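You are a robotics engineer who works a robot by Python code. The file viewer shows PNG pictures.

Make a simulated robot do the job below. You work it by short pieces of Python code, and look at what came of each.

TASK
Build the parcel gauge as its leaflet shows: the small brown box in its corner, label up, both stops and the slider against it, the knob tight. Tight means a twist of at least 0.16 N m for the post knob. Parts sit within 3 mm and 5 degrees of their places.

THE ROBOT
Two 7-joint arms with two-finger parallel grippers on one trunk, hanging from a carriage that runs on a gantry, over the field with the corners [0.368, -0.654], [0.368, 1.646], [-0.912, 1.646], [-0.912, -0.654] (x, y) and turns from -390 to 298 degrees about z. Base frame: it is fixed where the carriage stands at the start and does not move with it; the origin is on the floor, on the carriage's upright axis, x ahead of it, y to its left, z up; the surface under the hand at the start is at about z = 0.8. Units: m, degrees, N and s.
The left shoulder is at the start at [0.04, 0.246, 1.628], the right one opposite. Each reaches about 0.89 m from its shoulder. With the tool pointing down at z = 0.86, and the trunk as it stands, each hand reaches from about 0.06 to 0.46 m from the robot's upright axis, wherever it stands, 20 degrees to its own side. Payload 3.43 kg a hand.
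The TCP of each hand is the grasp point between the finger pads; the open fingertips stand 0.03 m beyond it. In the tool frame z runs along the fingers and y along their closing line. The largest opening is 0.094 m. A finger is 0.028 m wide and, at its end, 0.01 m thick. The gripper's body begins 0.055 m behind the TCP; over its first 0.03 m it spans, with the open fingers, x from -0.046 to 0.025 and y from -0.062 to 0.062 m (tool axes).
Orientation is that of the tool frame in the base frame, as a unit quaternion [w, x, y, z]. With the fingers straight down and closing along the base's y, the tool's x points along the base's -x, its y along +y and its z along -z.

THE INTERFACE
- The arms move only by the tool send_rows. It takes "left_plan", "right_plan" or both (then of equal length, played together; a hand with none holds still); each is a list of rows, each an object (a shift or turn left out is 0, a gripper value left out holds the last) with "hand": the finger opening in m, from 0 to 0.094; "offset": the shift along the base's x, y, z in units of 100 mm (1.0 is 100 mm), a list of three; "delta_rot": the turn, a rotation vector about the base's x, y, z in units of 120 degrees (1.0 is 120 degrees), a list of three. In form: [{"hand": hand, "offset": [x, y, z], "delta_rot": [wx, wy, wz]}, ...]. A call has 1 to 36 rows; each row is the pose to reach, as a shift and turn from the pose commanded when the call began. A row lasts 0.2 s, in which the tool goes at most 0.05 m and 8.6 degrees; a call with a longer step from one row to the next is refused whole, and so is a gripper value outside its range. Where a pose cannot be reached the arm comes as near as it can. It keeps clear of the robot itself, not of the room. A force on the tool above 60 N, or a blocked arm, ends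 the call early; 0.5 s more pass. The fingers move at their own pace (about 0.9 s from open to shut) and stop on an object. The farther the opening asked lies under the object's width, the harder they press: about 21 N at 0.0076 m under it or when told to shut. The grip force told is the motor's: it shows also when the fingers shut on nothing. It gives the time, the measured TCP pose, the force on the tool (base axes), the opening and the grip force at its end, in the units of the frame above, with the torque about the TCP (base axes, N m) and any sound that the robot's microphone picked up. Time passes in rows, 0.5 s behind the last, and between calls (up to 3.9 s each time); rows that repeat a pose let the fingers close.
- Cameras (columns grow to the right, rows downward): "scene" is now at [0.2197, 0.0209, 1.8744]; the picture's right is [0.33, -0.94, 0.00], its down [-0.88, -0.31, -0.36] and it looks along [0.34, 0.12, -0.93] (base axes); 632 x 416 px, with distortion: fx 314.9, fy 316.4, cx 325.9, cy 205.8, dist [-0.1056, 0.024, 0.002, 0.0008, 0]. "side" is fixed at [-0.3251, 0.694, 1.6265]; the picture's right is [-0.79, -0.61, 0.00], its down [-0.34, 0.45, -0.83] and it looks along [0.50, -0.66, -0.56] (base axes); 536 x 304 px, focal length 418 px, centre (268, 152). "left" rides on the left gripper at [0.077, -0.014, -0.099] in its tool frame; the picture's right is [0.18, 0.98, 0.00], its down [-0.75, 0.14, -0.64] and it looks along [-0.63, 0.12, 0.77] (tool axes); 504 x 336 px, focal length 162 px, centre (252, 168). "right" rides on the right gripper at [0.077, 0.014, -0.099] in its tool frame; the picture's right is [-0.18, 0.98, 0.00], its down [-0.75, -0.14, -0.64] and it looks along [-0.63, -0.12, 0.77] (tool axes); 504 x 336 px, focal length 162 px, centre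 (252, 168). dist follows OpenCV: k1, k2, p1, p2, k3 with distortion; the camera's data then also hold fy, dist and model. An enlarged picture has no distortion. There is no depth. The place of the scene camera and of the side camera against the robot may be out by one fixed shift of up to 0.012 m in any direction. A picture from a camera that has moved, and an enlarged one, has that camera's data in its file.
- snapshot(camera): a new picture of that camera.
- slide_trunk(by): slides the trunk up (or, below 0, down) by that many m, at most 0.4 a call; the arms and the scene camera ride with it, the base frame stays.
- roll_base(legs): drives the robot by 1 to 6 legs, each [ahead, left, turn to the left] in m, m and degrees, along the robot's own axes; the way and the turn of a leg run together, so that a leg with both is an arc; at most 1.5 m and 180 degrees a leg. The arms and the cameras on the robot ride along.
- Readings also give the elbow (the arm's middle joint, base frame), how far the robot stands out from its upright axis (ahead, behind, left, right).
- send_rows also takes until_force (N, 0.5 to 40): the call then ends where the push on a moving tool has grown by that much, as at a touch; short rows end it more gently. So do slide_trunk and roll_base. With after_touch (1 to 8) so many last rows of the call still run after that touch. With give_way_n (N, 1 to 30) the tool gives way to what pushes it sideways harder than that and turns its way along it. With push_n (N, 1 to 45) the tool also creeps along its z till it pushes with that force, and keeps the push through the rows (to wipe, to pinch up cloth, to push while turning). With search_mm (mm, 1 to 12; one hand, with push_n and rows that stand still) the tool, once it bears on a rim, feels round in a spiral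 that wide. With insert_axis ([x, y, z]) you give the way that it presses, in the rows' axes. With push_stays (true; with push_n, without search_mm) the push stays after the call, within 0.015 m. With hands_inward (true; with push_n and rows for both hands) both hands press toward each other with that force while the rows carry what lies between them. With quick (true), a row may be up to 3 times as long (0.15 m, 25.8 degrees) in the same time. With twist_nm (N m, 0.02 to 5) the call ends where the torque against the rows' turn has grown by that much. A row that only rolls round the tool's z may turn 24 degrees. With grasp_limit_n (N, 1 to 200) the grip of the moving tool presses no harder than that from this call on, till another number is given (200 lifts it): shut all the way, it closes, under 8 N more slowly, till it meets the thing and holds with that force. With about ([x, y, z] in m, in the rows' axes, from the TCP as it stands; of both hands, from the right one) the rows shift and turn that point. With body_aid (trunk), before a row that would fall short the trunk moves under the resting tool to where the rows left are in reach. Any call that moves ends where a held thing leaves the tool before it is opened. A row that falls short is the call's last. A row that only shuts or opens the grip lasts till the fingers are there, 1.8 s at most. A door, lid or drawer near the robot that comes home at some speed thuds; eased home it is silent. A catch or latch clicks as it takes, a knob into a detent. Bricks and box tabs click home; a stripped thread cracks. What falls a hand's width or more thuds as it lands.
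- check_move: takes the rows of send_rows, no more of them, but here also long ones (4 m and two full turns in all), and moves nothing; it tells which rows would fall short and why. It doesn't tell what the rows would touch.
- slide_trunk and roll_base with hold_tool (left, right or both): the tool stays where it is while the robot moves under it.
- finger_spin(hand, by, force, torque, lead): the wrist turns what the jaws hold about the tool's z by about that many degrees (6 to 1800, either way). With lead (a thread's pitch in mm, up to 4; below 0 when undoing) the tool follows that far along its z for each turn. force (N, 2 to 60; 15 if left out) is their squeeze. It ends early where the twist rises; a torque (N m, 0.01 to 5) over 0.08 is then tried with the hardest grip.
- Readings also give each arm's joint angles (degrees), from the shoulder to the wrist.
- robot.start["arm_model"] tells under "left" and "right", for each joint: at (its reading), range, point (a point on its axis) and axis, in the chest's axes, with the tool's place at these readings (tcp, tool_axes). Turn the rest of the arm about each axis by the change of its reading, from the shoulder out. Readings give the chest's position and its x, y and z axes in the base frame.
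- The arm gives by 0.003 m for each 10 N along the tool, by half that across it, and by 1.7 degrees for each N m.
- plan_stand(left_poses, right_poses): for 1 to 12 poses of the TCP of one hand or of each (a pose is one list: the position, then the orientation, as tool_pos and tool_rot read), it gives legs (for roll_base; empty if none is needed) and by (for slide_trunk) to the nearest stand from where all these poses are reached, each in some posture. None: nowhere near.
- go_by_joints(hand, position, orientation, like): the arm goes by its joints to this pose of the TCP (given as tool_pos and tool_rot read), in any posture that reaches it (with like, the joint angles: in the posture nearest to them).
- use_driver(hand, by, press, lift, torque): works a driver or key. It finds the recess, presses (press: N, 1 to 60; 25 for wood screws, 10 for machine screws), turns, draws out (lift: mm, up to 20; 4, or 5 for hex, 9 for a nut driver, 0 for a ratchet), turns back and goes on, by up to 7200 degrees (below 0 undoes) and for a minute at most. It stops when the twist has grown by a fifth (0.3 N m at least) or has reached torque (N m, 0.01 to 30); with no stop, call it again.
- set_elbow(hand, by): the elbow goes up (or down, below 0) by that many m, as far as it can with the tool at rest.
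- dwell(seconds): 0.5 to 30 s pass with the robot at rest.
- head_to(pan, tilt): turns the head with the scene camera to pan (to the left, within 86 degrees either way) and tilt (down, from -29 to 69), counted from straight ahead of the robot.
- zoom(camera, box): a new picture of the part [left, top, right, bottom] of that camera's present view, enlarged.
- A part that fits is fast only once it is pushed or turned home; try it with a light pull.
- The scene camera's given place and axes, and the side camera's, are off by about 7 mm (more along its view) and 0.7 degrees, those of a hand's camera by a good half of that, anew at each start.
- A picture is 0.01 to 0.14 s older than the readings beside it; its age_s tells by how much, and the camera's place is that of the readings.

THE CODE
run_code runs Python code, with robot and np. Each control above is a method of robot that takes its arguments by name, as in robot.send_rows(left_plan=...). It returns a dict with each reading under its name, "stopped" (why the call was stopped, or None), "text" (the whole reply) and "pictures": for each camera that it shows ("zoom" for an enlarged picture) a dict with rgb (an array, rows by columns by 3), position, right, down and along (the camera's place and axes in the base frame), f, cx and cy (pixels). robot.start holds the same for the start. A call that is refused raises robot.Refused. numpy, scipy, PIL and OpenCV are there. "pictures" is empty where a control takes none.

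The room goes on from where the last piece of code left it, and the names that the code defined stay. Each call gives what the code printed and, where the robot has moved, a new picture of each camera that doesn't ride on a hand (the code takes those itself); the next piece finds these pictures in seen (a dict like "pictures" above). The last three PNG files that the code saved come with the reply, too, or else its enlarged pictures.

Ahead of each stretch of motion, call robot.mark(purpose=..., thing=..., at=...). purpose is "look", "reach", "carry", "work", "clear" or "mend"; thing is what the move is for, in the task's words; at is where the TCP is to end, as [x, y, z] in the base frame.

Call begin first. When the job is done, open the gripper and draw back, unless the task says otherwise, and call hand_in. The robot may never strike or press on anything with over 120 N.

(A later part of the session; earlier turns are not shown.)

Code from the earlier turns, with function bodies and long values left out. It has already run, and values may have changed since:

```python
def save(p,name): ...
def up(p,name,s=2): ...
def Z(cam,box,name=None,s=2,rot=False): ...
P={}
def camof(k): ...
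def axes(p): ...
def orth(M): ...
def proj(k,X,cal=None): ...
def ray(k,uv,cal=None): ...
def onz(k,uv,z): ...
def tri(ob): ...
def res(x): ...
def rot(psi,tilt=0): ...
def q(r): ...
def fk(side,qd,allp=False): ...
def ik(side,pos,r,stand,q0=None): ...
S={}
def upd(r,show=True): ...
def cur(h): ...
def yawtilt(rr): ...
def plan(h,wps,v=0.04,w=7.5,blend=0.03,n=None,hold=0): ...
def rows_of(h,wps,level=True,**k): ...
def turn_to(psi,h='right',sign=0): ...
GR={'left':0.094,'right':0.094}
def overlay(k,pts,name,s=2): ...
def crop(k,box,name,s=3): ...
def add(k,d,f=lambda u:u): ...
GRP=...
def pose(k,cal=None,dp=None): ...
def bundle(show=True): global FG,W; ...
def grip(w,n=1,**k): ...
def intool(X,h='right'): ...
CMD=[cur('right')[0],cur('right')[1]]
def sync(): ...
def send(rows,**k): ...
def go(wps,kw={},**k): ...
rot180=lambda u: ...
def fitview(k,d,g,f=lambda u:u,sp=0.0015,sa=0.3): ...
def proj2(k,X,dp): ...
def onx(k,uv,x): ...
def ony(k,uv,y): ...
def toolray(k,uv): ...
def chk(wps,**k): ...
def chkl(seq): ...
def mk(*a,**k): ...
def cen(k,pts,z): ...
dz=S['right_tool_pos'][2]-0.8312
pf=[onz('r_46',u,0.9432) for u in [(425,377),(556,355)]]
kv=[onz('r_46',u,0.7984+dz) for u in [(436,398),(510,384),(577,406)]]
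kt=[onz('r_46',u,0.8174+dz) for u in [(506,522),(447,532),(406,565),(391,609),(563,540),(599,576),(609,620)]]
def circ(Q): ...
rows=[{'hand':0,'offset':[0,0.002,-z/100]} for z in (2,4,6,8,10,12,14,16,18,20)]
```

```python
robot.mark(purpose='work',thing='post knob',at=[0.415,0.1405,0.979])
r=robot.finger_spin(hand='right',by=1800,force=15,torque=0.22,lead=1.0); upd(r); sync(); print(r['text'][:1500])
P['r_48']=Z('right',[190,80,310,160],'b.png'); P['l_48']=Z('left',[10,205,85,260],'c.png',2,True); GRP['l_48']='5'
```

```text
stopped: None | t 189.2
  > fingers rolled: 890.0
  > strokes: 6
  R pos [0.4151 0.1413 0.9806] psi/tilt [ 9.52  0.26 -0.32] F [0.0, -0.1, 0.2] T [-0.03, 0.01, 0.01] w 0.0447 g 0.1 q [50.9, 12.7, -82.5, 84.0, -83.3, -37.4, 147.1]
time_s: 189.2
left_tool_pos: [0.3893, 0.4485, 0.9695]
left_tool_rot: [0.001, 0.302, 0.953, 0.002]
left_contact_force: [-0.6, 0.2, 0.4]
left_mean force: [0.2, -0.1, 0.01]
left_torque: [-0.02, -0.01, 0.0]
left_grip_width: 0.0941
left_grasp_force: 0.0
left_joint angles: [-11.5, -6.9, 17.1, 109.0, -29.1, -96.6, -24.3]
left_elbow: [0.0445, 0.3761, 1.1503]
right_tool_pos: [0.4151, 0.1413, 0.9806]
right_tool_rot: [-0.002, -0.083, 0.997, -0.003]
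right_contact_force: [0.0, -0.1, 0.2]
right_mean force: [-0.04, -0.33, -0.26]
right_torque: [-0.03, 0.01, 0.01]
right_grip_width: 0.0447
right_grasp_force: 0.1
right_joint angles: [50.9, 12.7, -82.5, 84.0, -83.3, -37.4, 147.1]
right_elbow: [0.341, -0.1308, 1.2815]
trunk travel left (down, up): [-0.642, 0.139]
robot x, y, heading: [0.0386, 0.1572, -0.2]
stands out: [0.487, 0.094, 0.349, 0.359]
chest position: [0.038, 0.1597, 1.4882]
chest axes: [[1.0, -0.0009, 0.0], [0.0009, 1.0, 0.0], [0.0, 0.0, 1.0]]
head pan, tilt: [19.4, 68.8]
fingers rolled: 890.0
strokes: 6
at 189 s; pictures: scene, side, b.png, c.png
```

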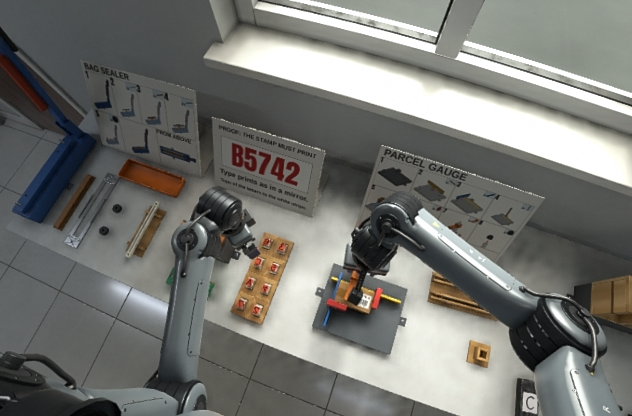

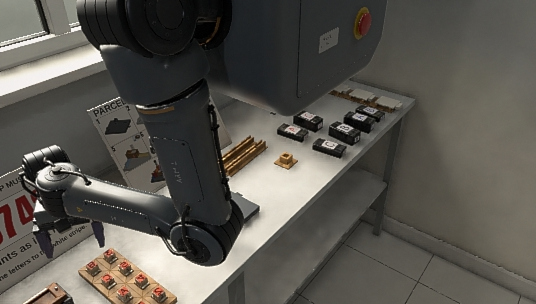

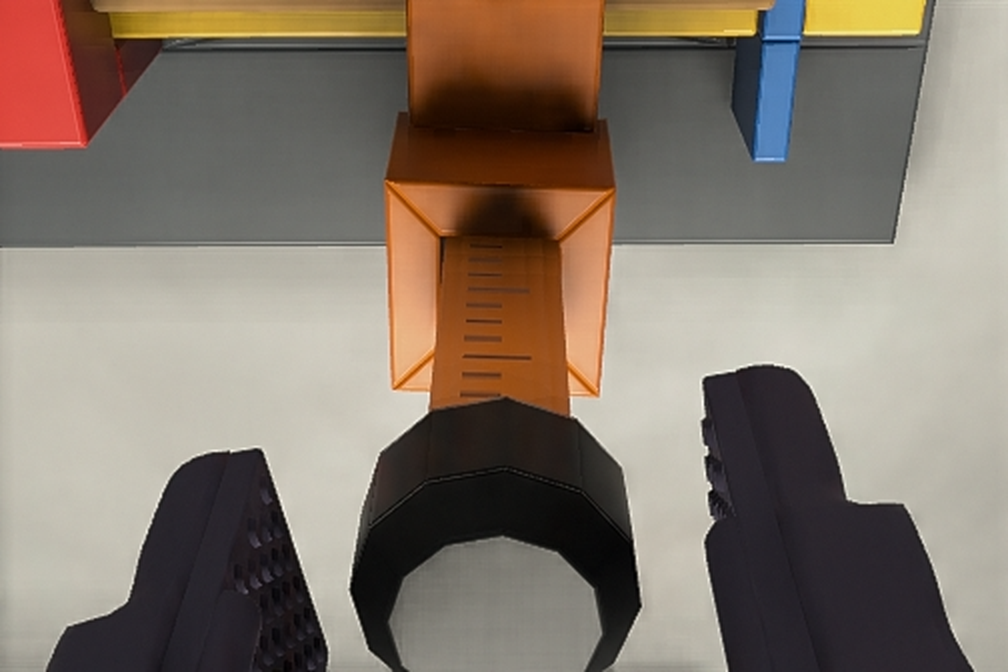

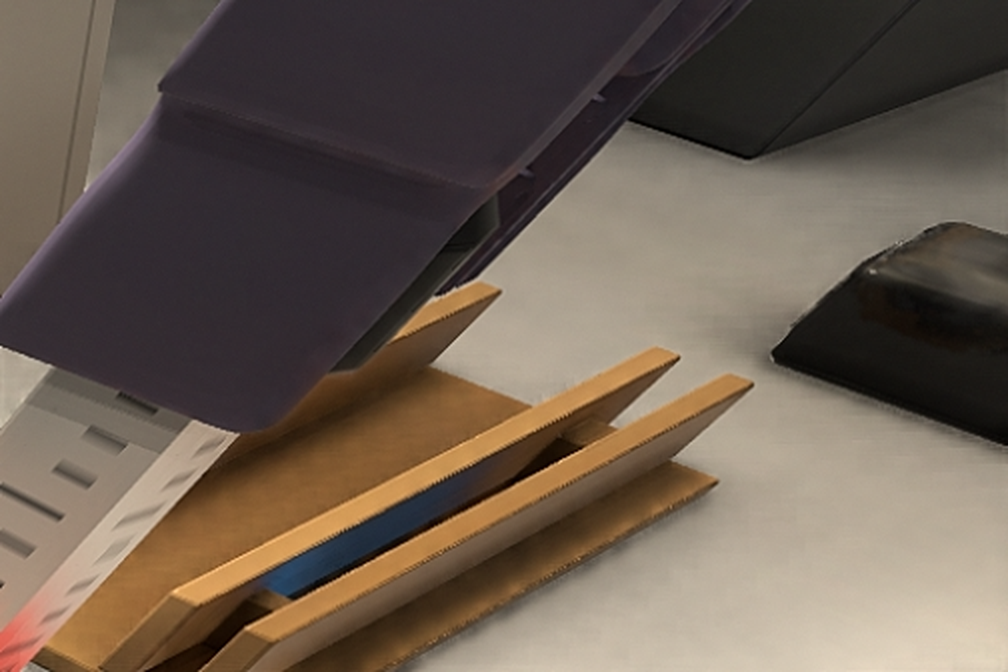

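```python
print({k:v for k,v in r.items() if k not in('pictures','text') and not k.startswith(('left','right'))})
kt=[(502,535),(447,543),(404,575),(387,624),(558,551),(596,588),(606,636)]
for z in (0.964,0.966,0.968): print(z,circ([onz('r_48',u,z) for u in kt]))
print(tri({'r_48':(505,398),'l_48':rot180((356,370))}),tri({'r_48':(575,417),'l_48':rot180((356,370))}))
print('before',tri({'r_47':(510,384),'l_47':rot180((360,356))}))
print('collar',[onz('r_48',u,0.8853) for u in [(386,180),(616,188),(599,397),(391,391)]])
P['sc_48']=Z('scene',[320,250,410,335],'a.png'); P['l_48b']=Z('left',[0,130,135,250],'c.png',2,True)
```

```text
{'stopped': None, 'time_s': 189.2, 'trunk travel left (down, up)': [-0.642, 0.139], 'robot x, y, heading': [0.0386, 0.1572, -0.2], 'stands out': [0.487, 0.094, 0.349, 0.359], 'chest position': [0.038, 0.1597, 1.4882], 'chest axes': [[1.0, -0.0009, 0.0], [0.0009, 1.0, 0.0], [0.0, 0.0, 1.0]], 'head pan, tilt': [19.4, 68.8], 'fingers rolled': 890.0, 'strokes': 6}
0.964 (array([0.4169, 0.1404]), np.float64(0.01131143780074755))
0.966 (array([0.4155, 0.1405]), np.float64(0.01111513695076954))
0.968 (array([0.4141, 0.1405]), np.float64(0.010918836100802241))
[0.3996 0.1413 0.9475] [0.399  0.1485 0.9506]
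before [0.3997 0.1443 0.95  ]
collar [array([0.3968, 0.1242, 0.8853]), array([0.398 , 0.156 , 0.8853]), array([0.4292, 0.1546, 0.8853]), array([0.4281, 0.1228, 0.8853])]
at 189 s; pictures: a.png, c.png
```

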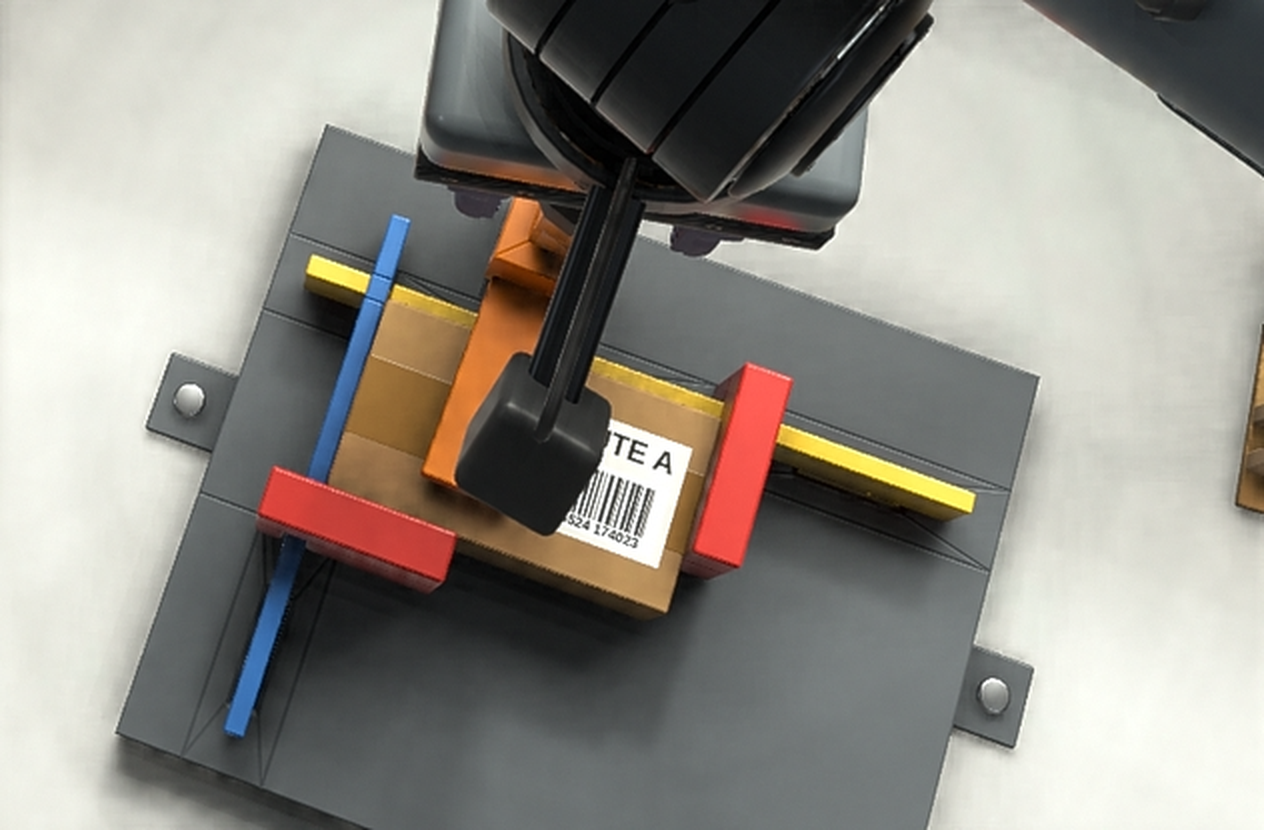

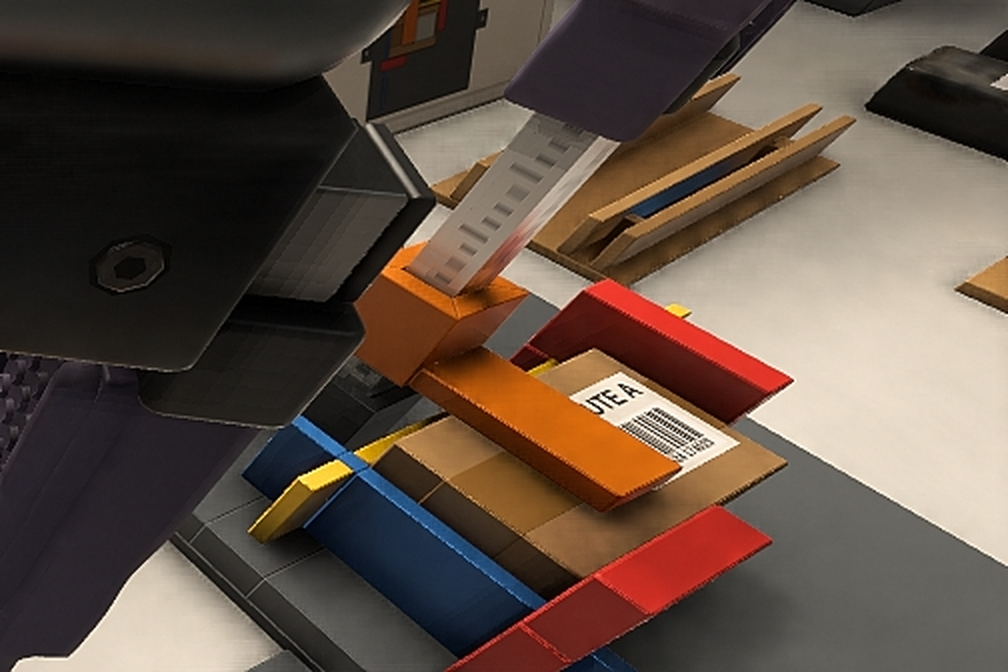

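```python
r=robot.finger_spin(hand='right',by=1200,force=15,torque=0.22,lead=1.0); upd(r); sync(); print({k:v for k,v in r.items() if k not in('pictures','text') and not k.startswith(('left','right'))})
P['r_49']=Z('right',[190,80,310,160],'b.png'); P['l_49']=Z('left',[10,205,85,260],'c.png',2,True); GRP['l_49']='5'
```

```text
stopped: the twist at the wrist rose to the torque asked for | t 248.4
  > fingers rolled: 544.0
  > strokes: 7
  > stopped: the twist at the wrist rose to the torque asked for
  R pos [0.4141 0.1419 0.9777] psi/tilt [177.25  -0.09   0.92] F [0.5, -0.4, -0.4] T [0.05, 0.0, 0.03] w 0.0448 g 0.1 q [64.5, 11.4, -102.3, 87.0, -72.0, -24.2, -12.5]
{'stopped': 'the twist at the wrist rose to the torque asked for', 'time_s': 248.4, 'trunk travel left (down, up)': [-0.642, 0.139], 'robot x, y, heading': [0.0386, 0.1572, -0.2], 'stands out': [0.478, 0.094, 0.349, 0.352], 'chest position': [0.038, 0.1597, 1.4882], 'chest axes': [[1.0, -0.0009, 0.0], [0.0009, 1.0, 0.0], [0.0, 0.0, 1.0]], 'head pan, tilt': [19.4, 68.8], 'fingers rolled': 544.0, 'strokes': 7}
at 248 s; pictures: scene, side, b.png, c.png
```

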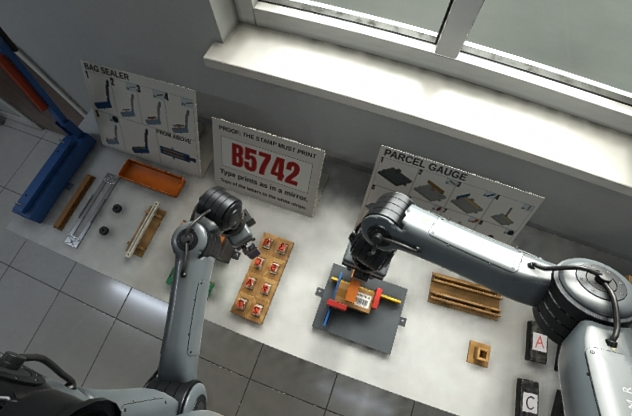

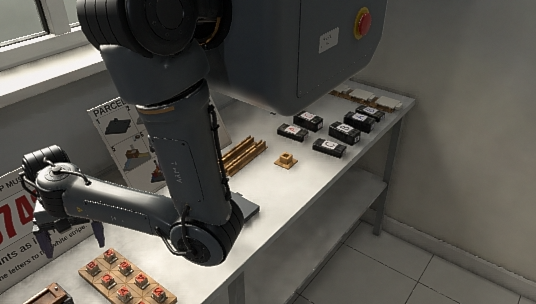

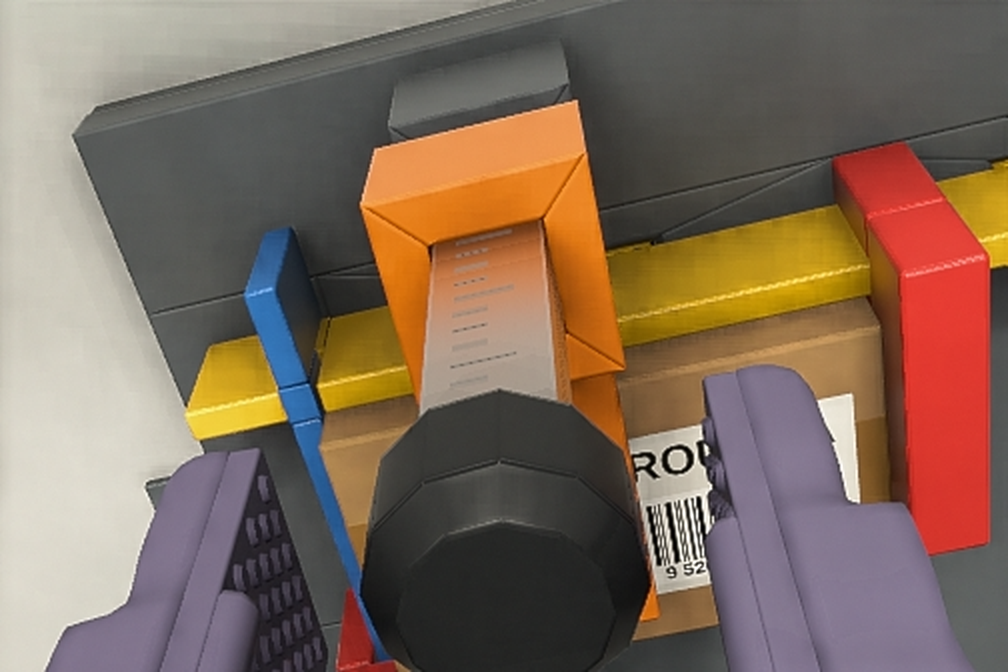

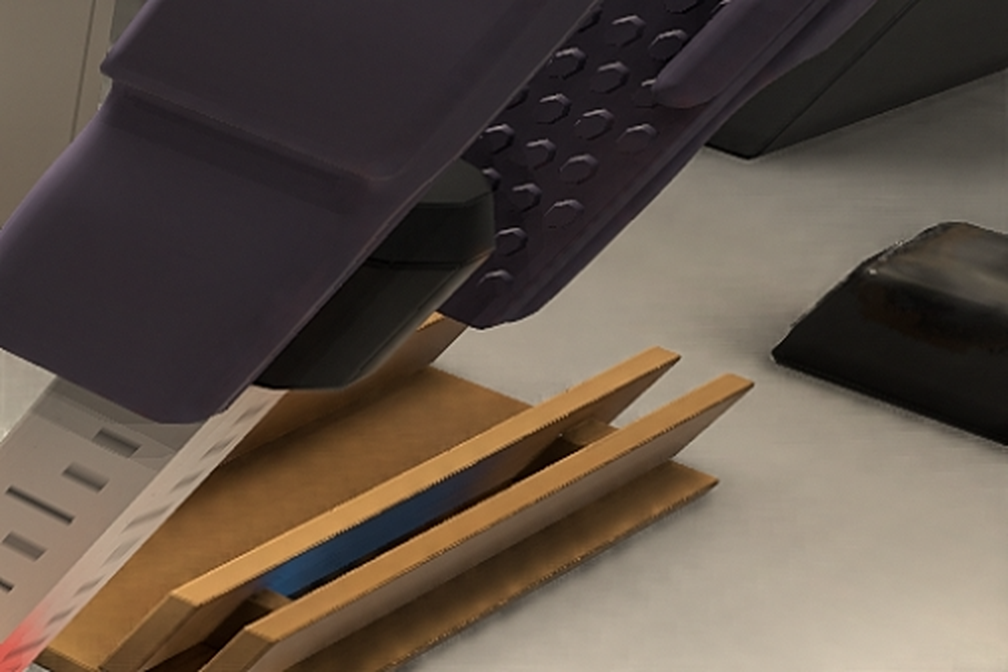

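```python
fitview('r_49',{'B_FL':(73,135),'S7':(151,316),'K2':(389,127),'K1':(569,87)},'49',sp=0.0015,sa=0.2)
Q=[onz('r_49',u,0.8845) for u in [(360,205),(586,152),(625,369)]]; print(Q,np.degrees(np.arctan2(*(Q[0]-Q[1])[[1,0]]))-90,np.degrees(np.arctan2(*(Q[1]-Q[2])[[1,0]])))
P['sc_49']=Z('scene',[325,255,400,320],'a.png'); P['l_49b']=Z('left',[0,130,135,250],'c.png',2,True); GRP['l_49b']='5'; P['r_49b']=Z('right',[222,90,282,135],'b.png'); GRP['r_49b']='49'
```

```text
r_49 shift mm [ 0.  -0.3 -0.1] turn [0.05 0.06 0.18] res [2.3 1.4 0.8 1.6]
[array([0.431 , 0.1569, 0.8845]), array([0.431 , 0.1249, 0.8845]), array([0.3988, 0.125 , 0.8845])] 0.01826125309534632 -0.13027019938372142
at 248 s; pictures: a.png, c.png, b.png
```

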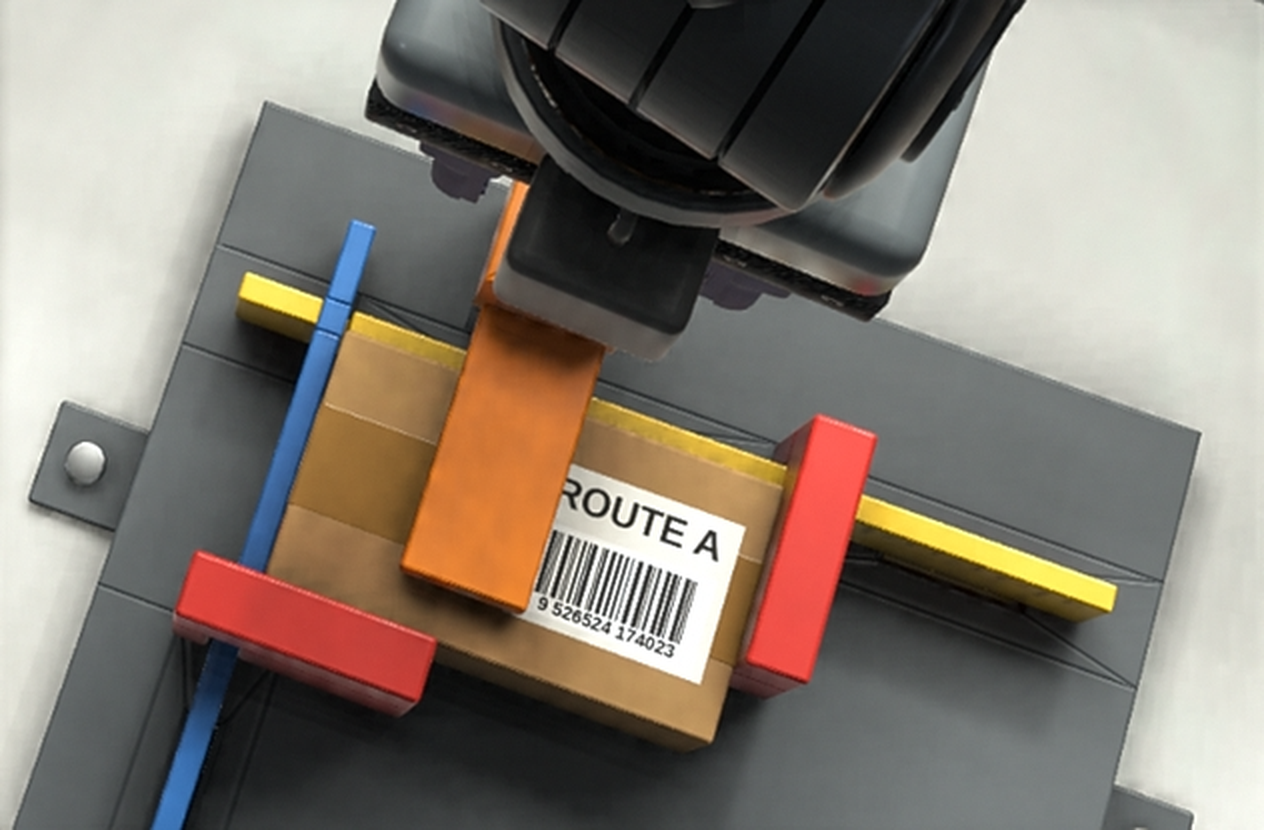

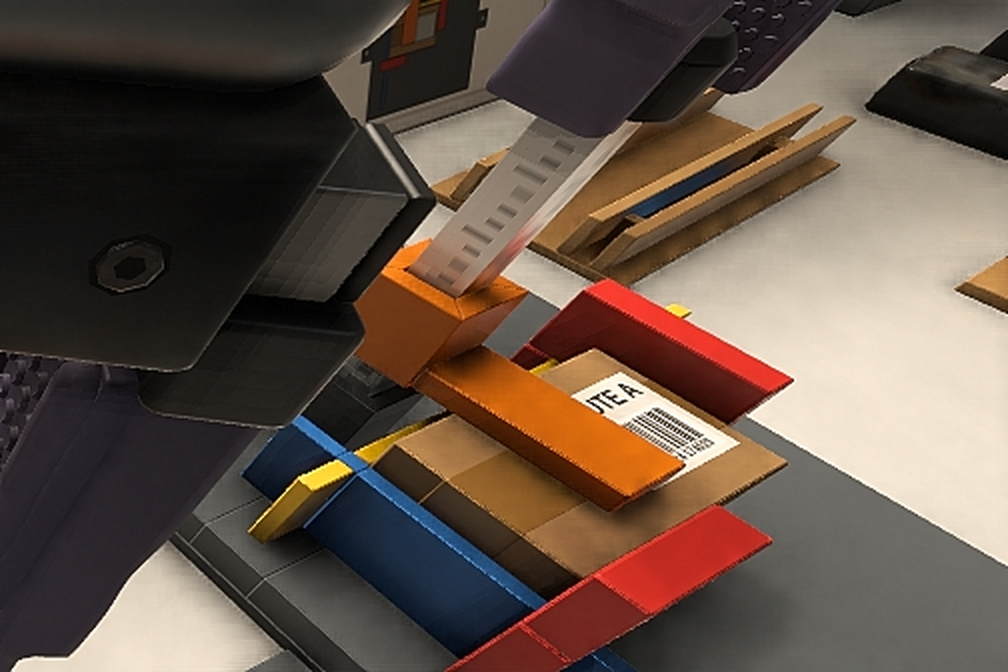

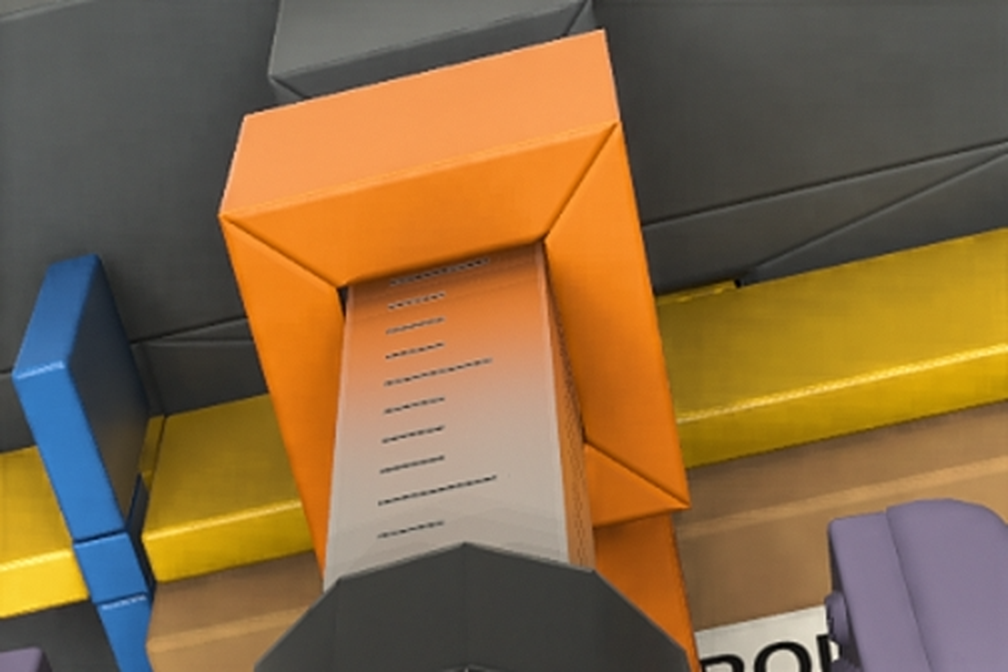

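```python
GR['right']=0.045
robot.mark(purpose='clear',thing='post knob',at=[0.38,-0.06,1.04])
p=CMD[0].copy(); a=yawtilt(CMD[1])[0]
go([(p+[0,0,0.035],a,0.06),(p+[-0.005,-0.04,0.058],a,0.08),([0.38,-0.06,1.04],a,0.094)],blend=0.012,vs=[0.018,0.03,0.04])
P['l_50']=Z('left',[0,110,150,250],'a.png',2,True); P['l_50b']=Z('left',[15,205,75,250],'c.png',2,True); GRP['l_50']=GRP['l_50b']='5'; P['sc_50']=Z('scene',[310,250,410,340],'b.png')
```

```text
stopped: None | t 251.0
  > right joints allow a turn about the tool's z of: [190.0, -160.0]
  R pos [ 0.3802 -0.0589  1.041 ] psi/tilt [177.14   0.     0.  ] F [0.2, 0.7, 0.2] T [0.0, 0.0, -0.01] w 0.094 g 0.1 q [77.5, 46.9, -111.9, 117.9, -65.8, -21.9, -19.2]
  cmd [ 0.38 -0.06  1.04] [177.25   0.     0.  ] err mm [0.2 1.1 1. ]
at 251 s; pictures: scene, side, a.png, c.png, b.png
```

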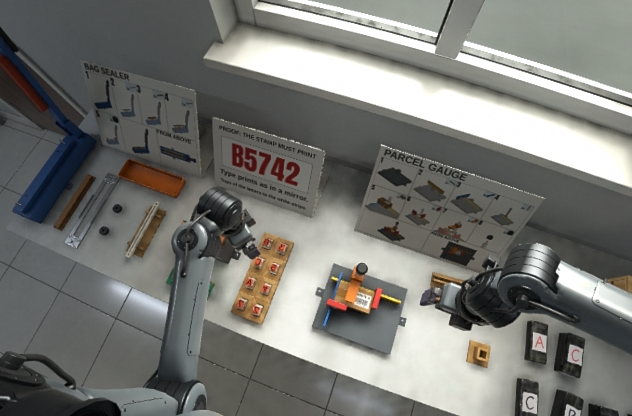

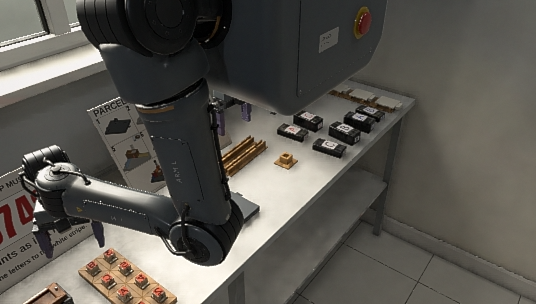

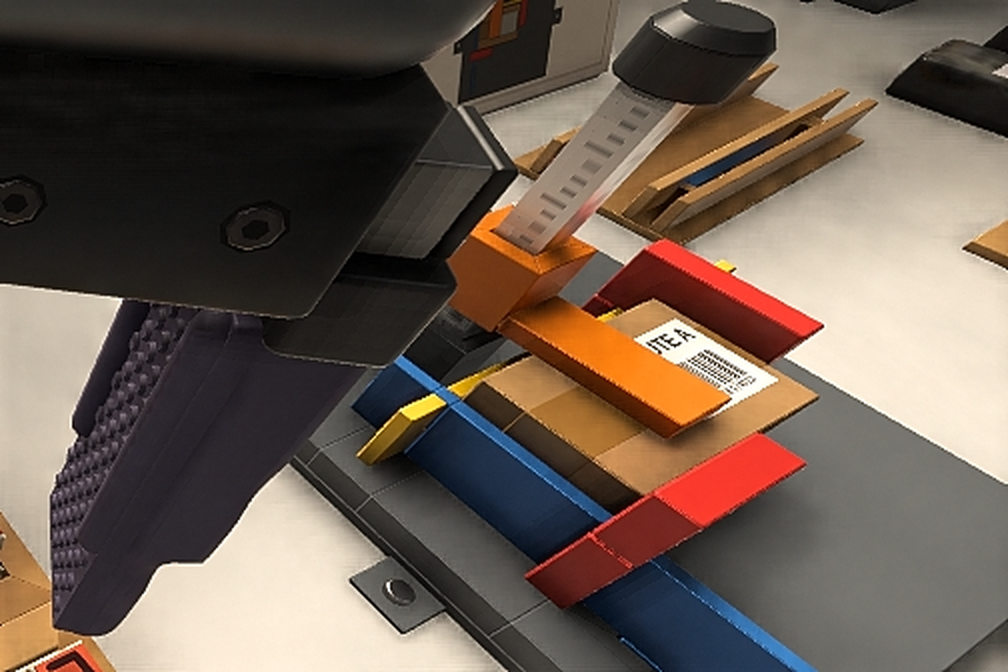

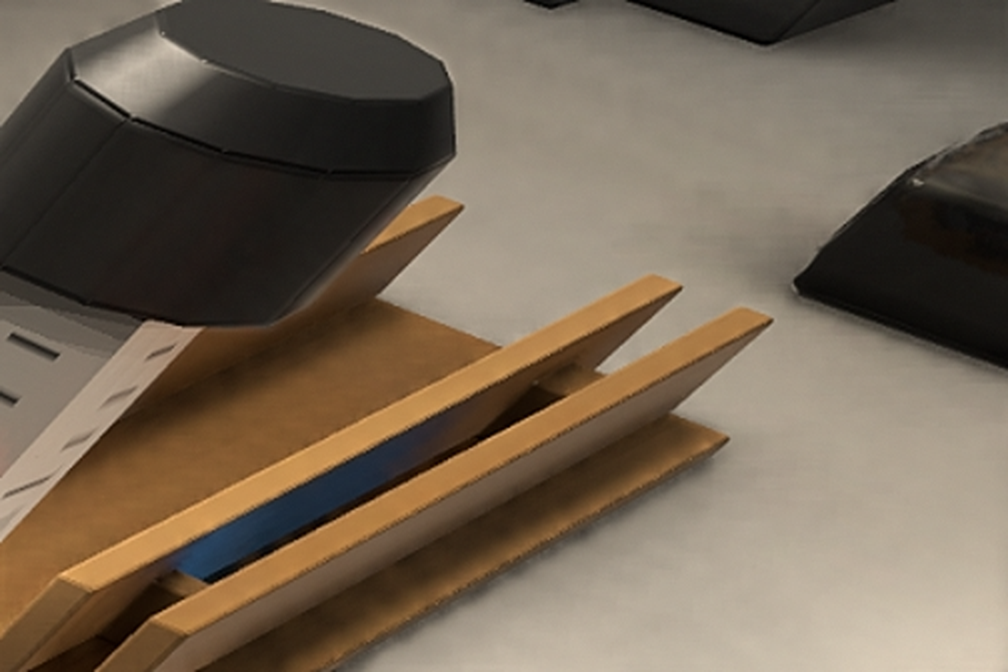

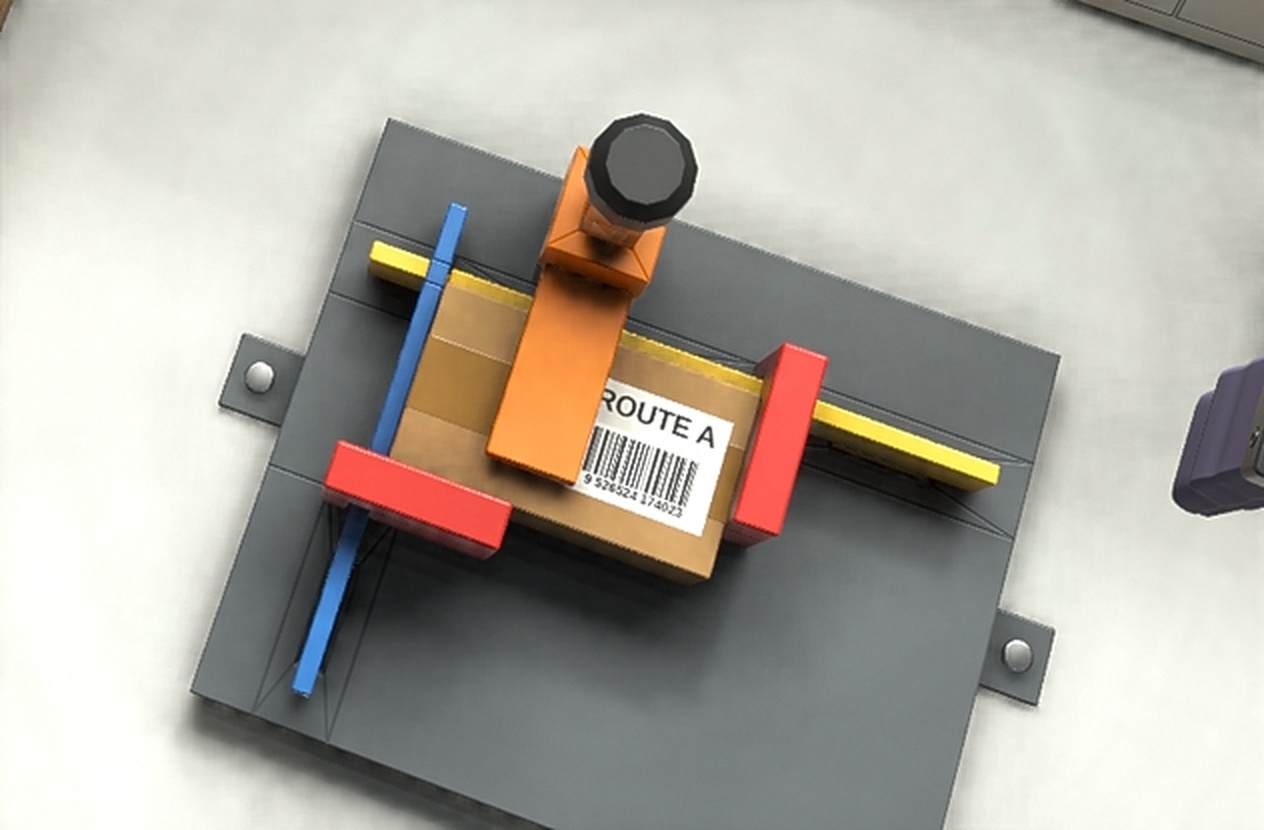

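```python
fitview('sc_50',{'B_FL':(389,118),'B_FR':(1060,356),'S1':(1032,463),'S2':(1012,539),'S7':(353,220),'S8':(329,291),'B_NL':(190,690),'S10':(328,742)},'50')
print('knob top',tri({'sc_50':(645,164),'l_50b':rot180((305,45))}))
print('stop1',[onz('sc_50',u,0.8713) for u in [(786,343),(829,357),(780,536),(734,522)]])
print('stop2',[onz('sc_50',u,0.8713) for u in [(340,440),(513,504),(499,549),(325,483)]])
print('box',[onz('sc_50',u,0.8575) for u in [(447,282),(760,394),(710,577)]])
print('tongue',tri({'sc_50':(486,452),'l_50':rot180((682,425))}),tri({'sc_50':(576,482),'l_50':rot180((730,398))}))
print('yellow',[onz('sc_50',u,0.8459) for u in [(376,240),(369,260),(1000,466),(996,484)]])
print('blue',[onz('sc_50',u,0.8459) for u in [(451,203),(467,207),(292,688),(311,693)]])
```

```text
sc_50 shift mm [ 0.1 -0.1 -0.7] turn [-0.01  0.01  0.06] res [0.1 0.4 0.5 0.2 1.6 0.2 0.6 0.6]
knob top [0.4145 0.1407 0.9664]
stop1 [array([0.3985, 0.0803, 0.8713]), array([0.3989, 0.0671, 0.8713]), array([0.3454, 0.0667, 0.8713]), array([0.3446, 0.0805, 0.8713])]
stop2 [array([0.3278, 0.1962, 0.8713]), array([0.3278, 0.1427, 0.8713]), array([0.3145, 0.1426, 0.8713]), array([0.3149, 0.1963, 0.8713])]
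box [array([0.3836, 0.181 , 0.8575]), array([0.3839, 0.0819, 0.8575]), array([0.3289, 0.0811, 0.8575])]
tongue [0.3394 0.1545 0.8674] [0.34   0.1269 0.8668]
yellow [array([0.39  , 0.2058, 0.8459]), array([0.3835, 0.2059, 0.8459]), array([0.3897, 0.0062, 0.8459]), array([0.3842, 0.006 , 0.8459])]
blue [array([0.4086, 0.1876, 0.8459]), array([0.4091, 0.1825, 0.8459]), array([0.2592, 0.1865, 0.8459]), array([0.2597, 0.1808, 0.8459])]
at 251 s; pictures: none, as the robot has not moved
```

Request:
hand_in()

```text
Handed in.
```

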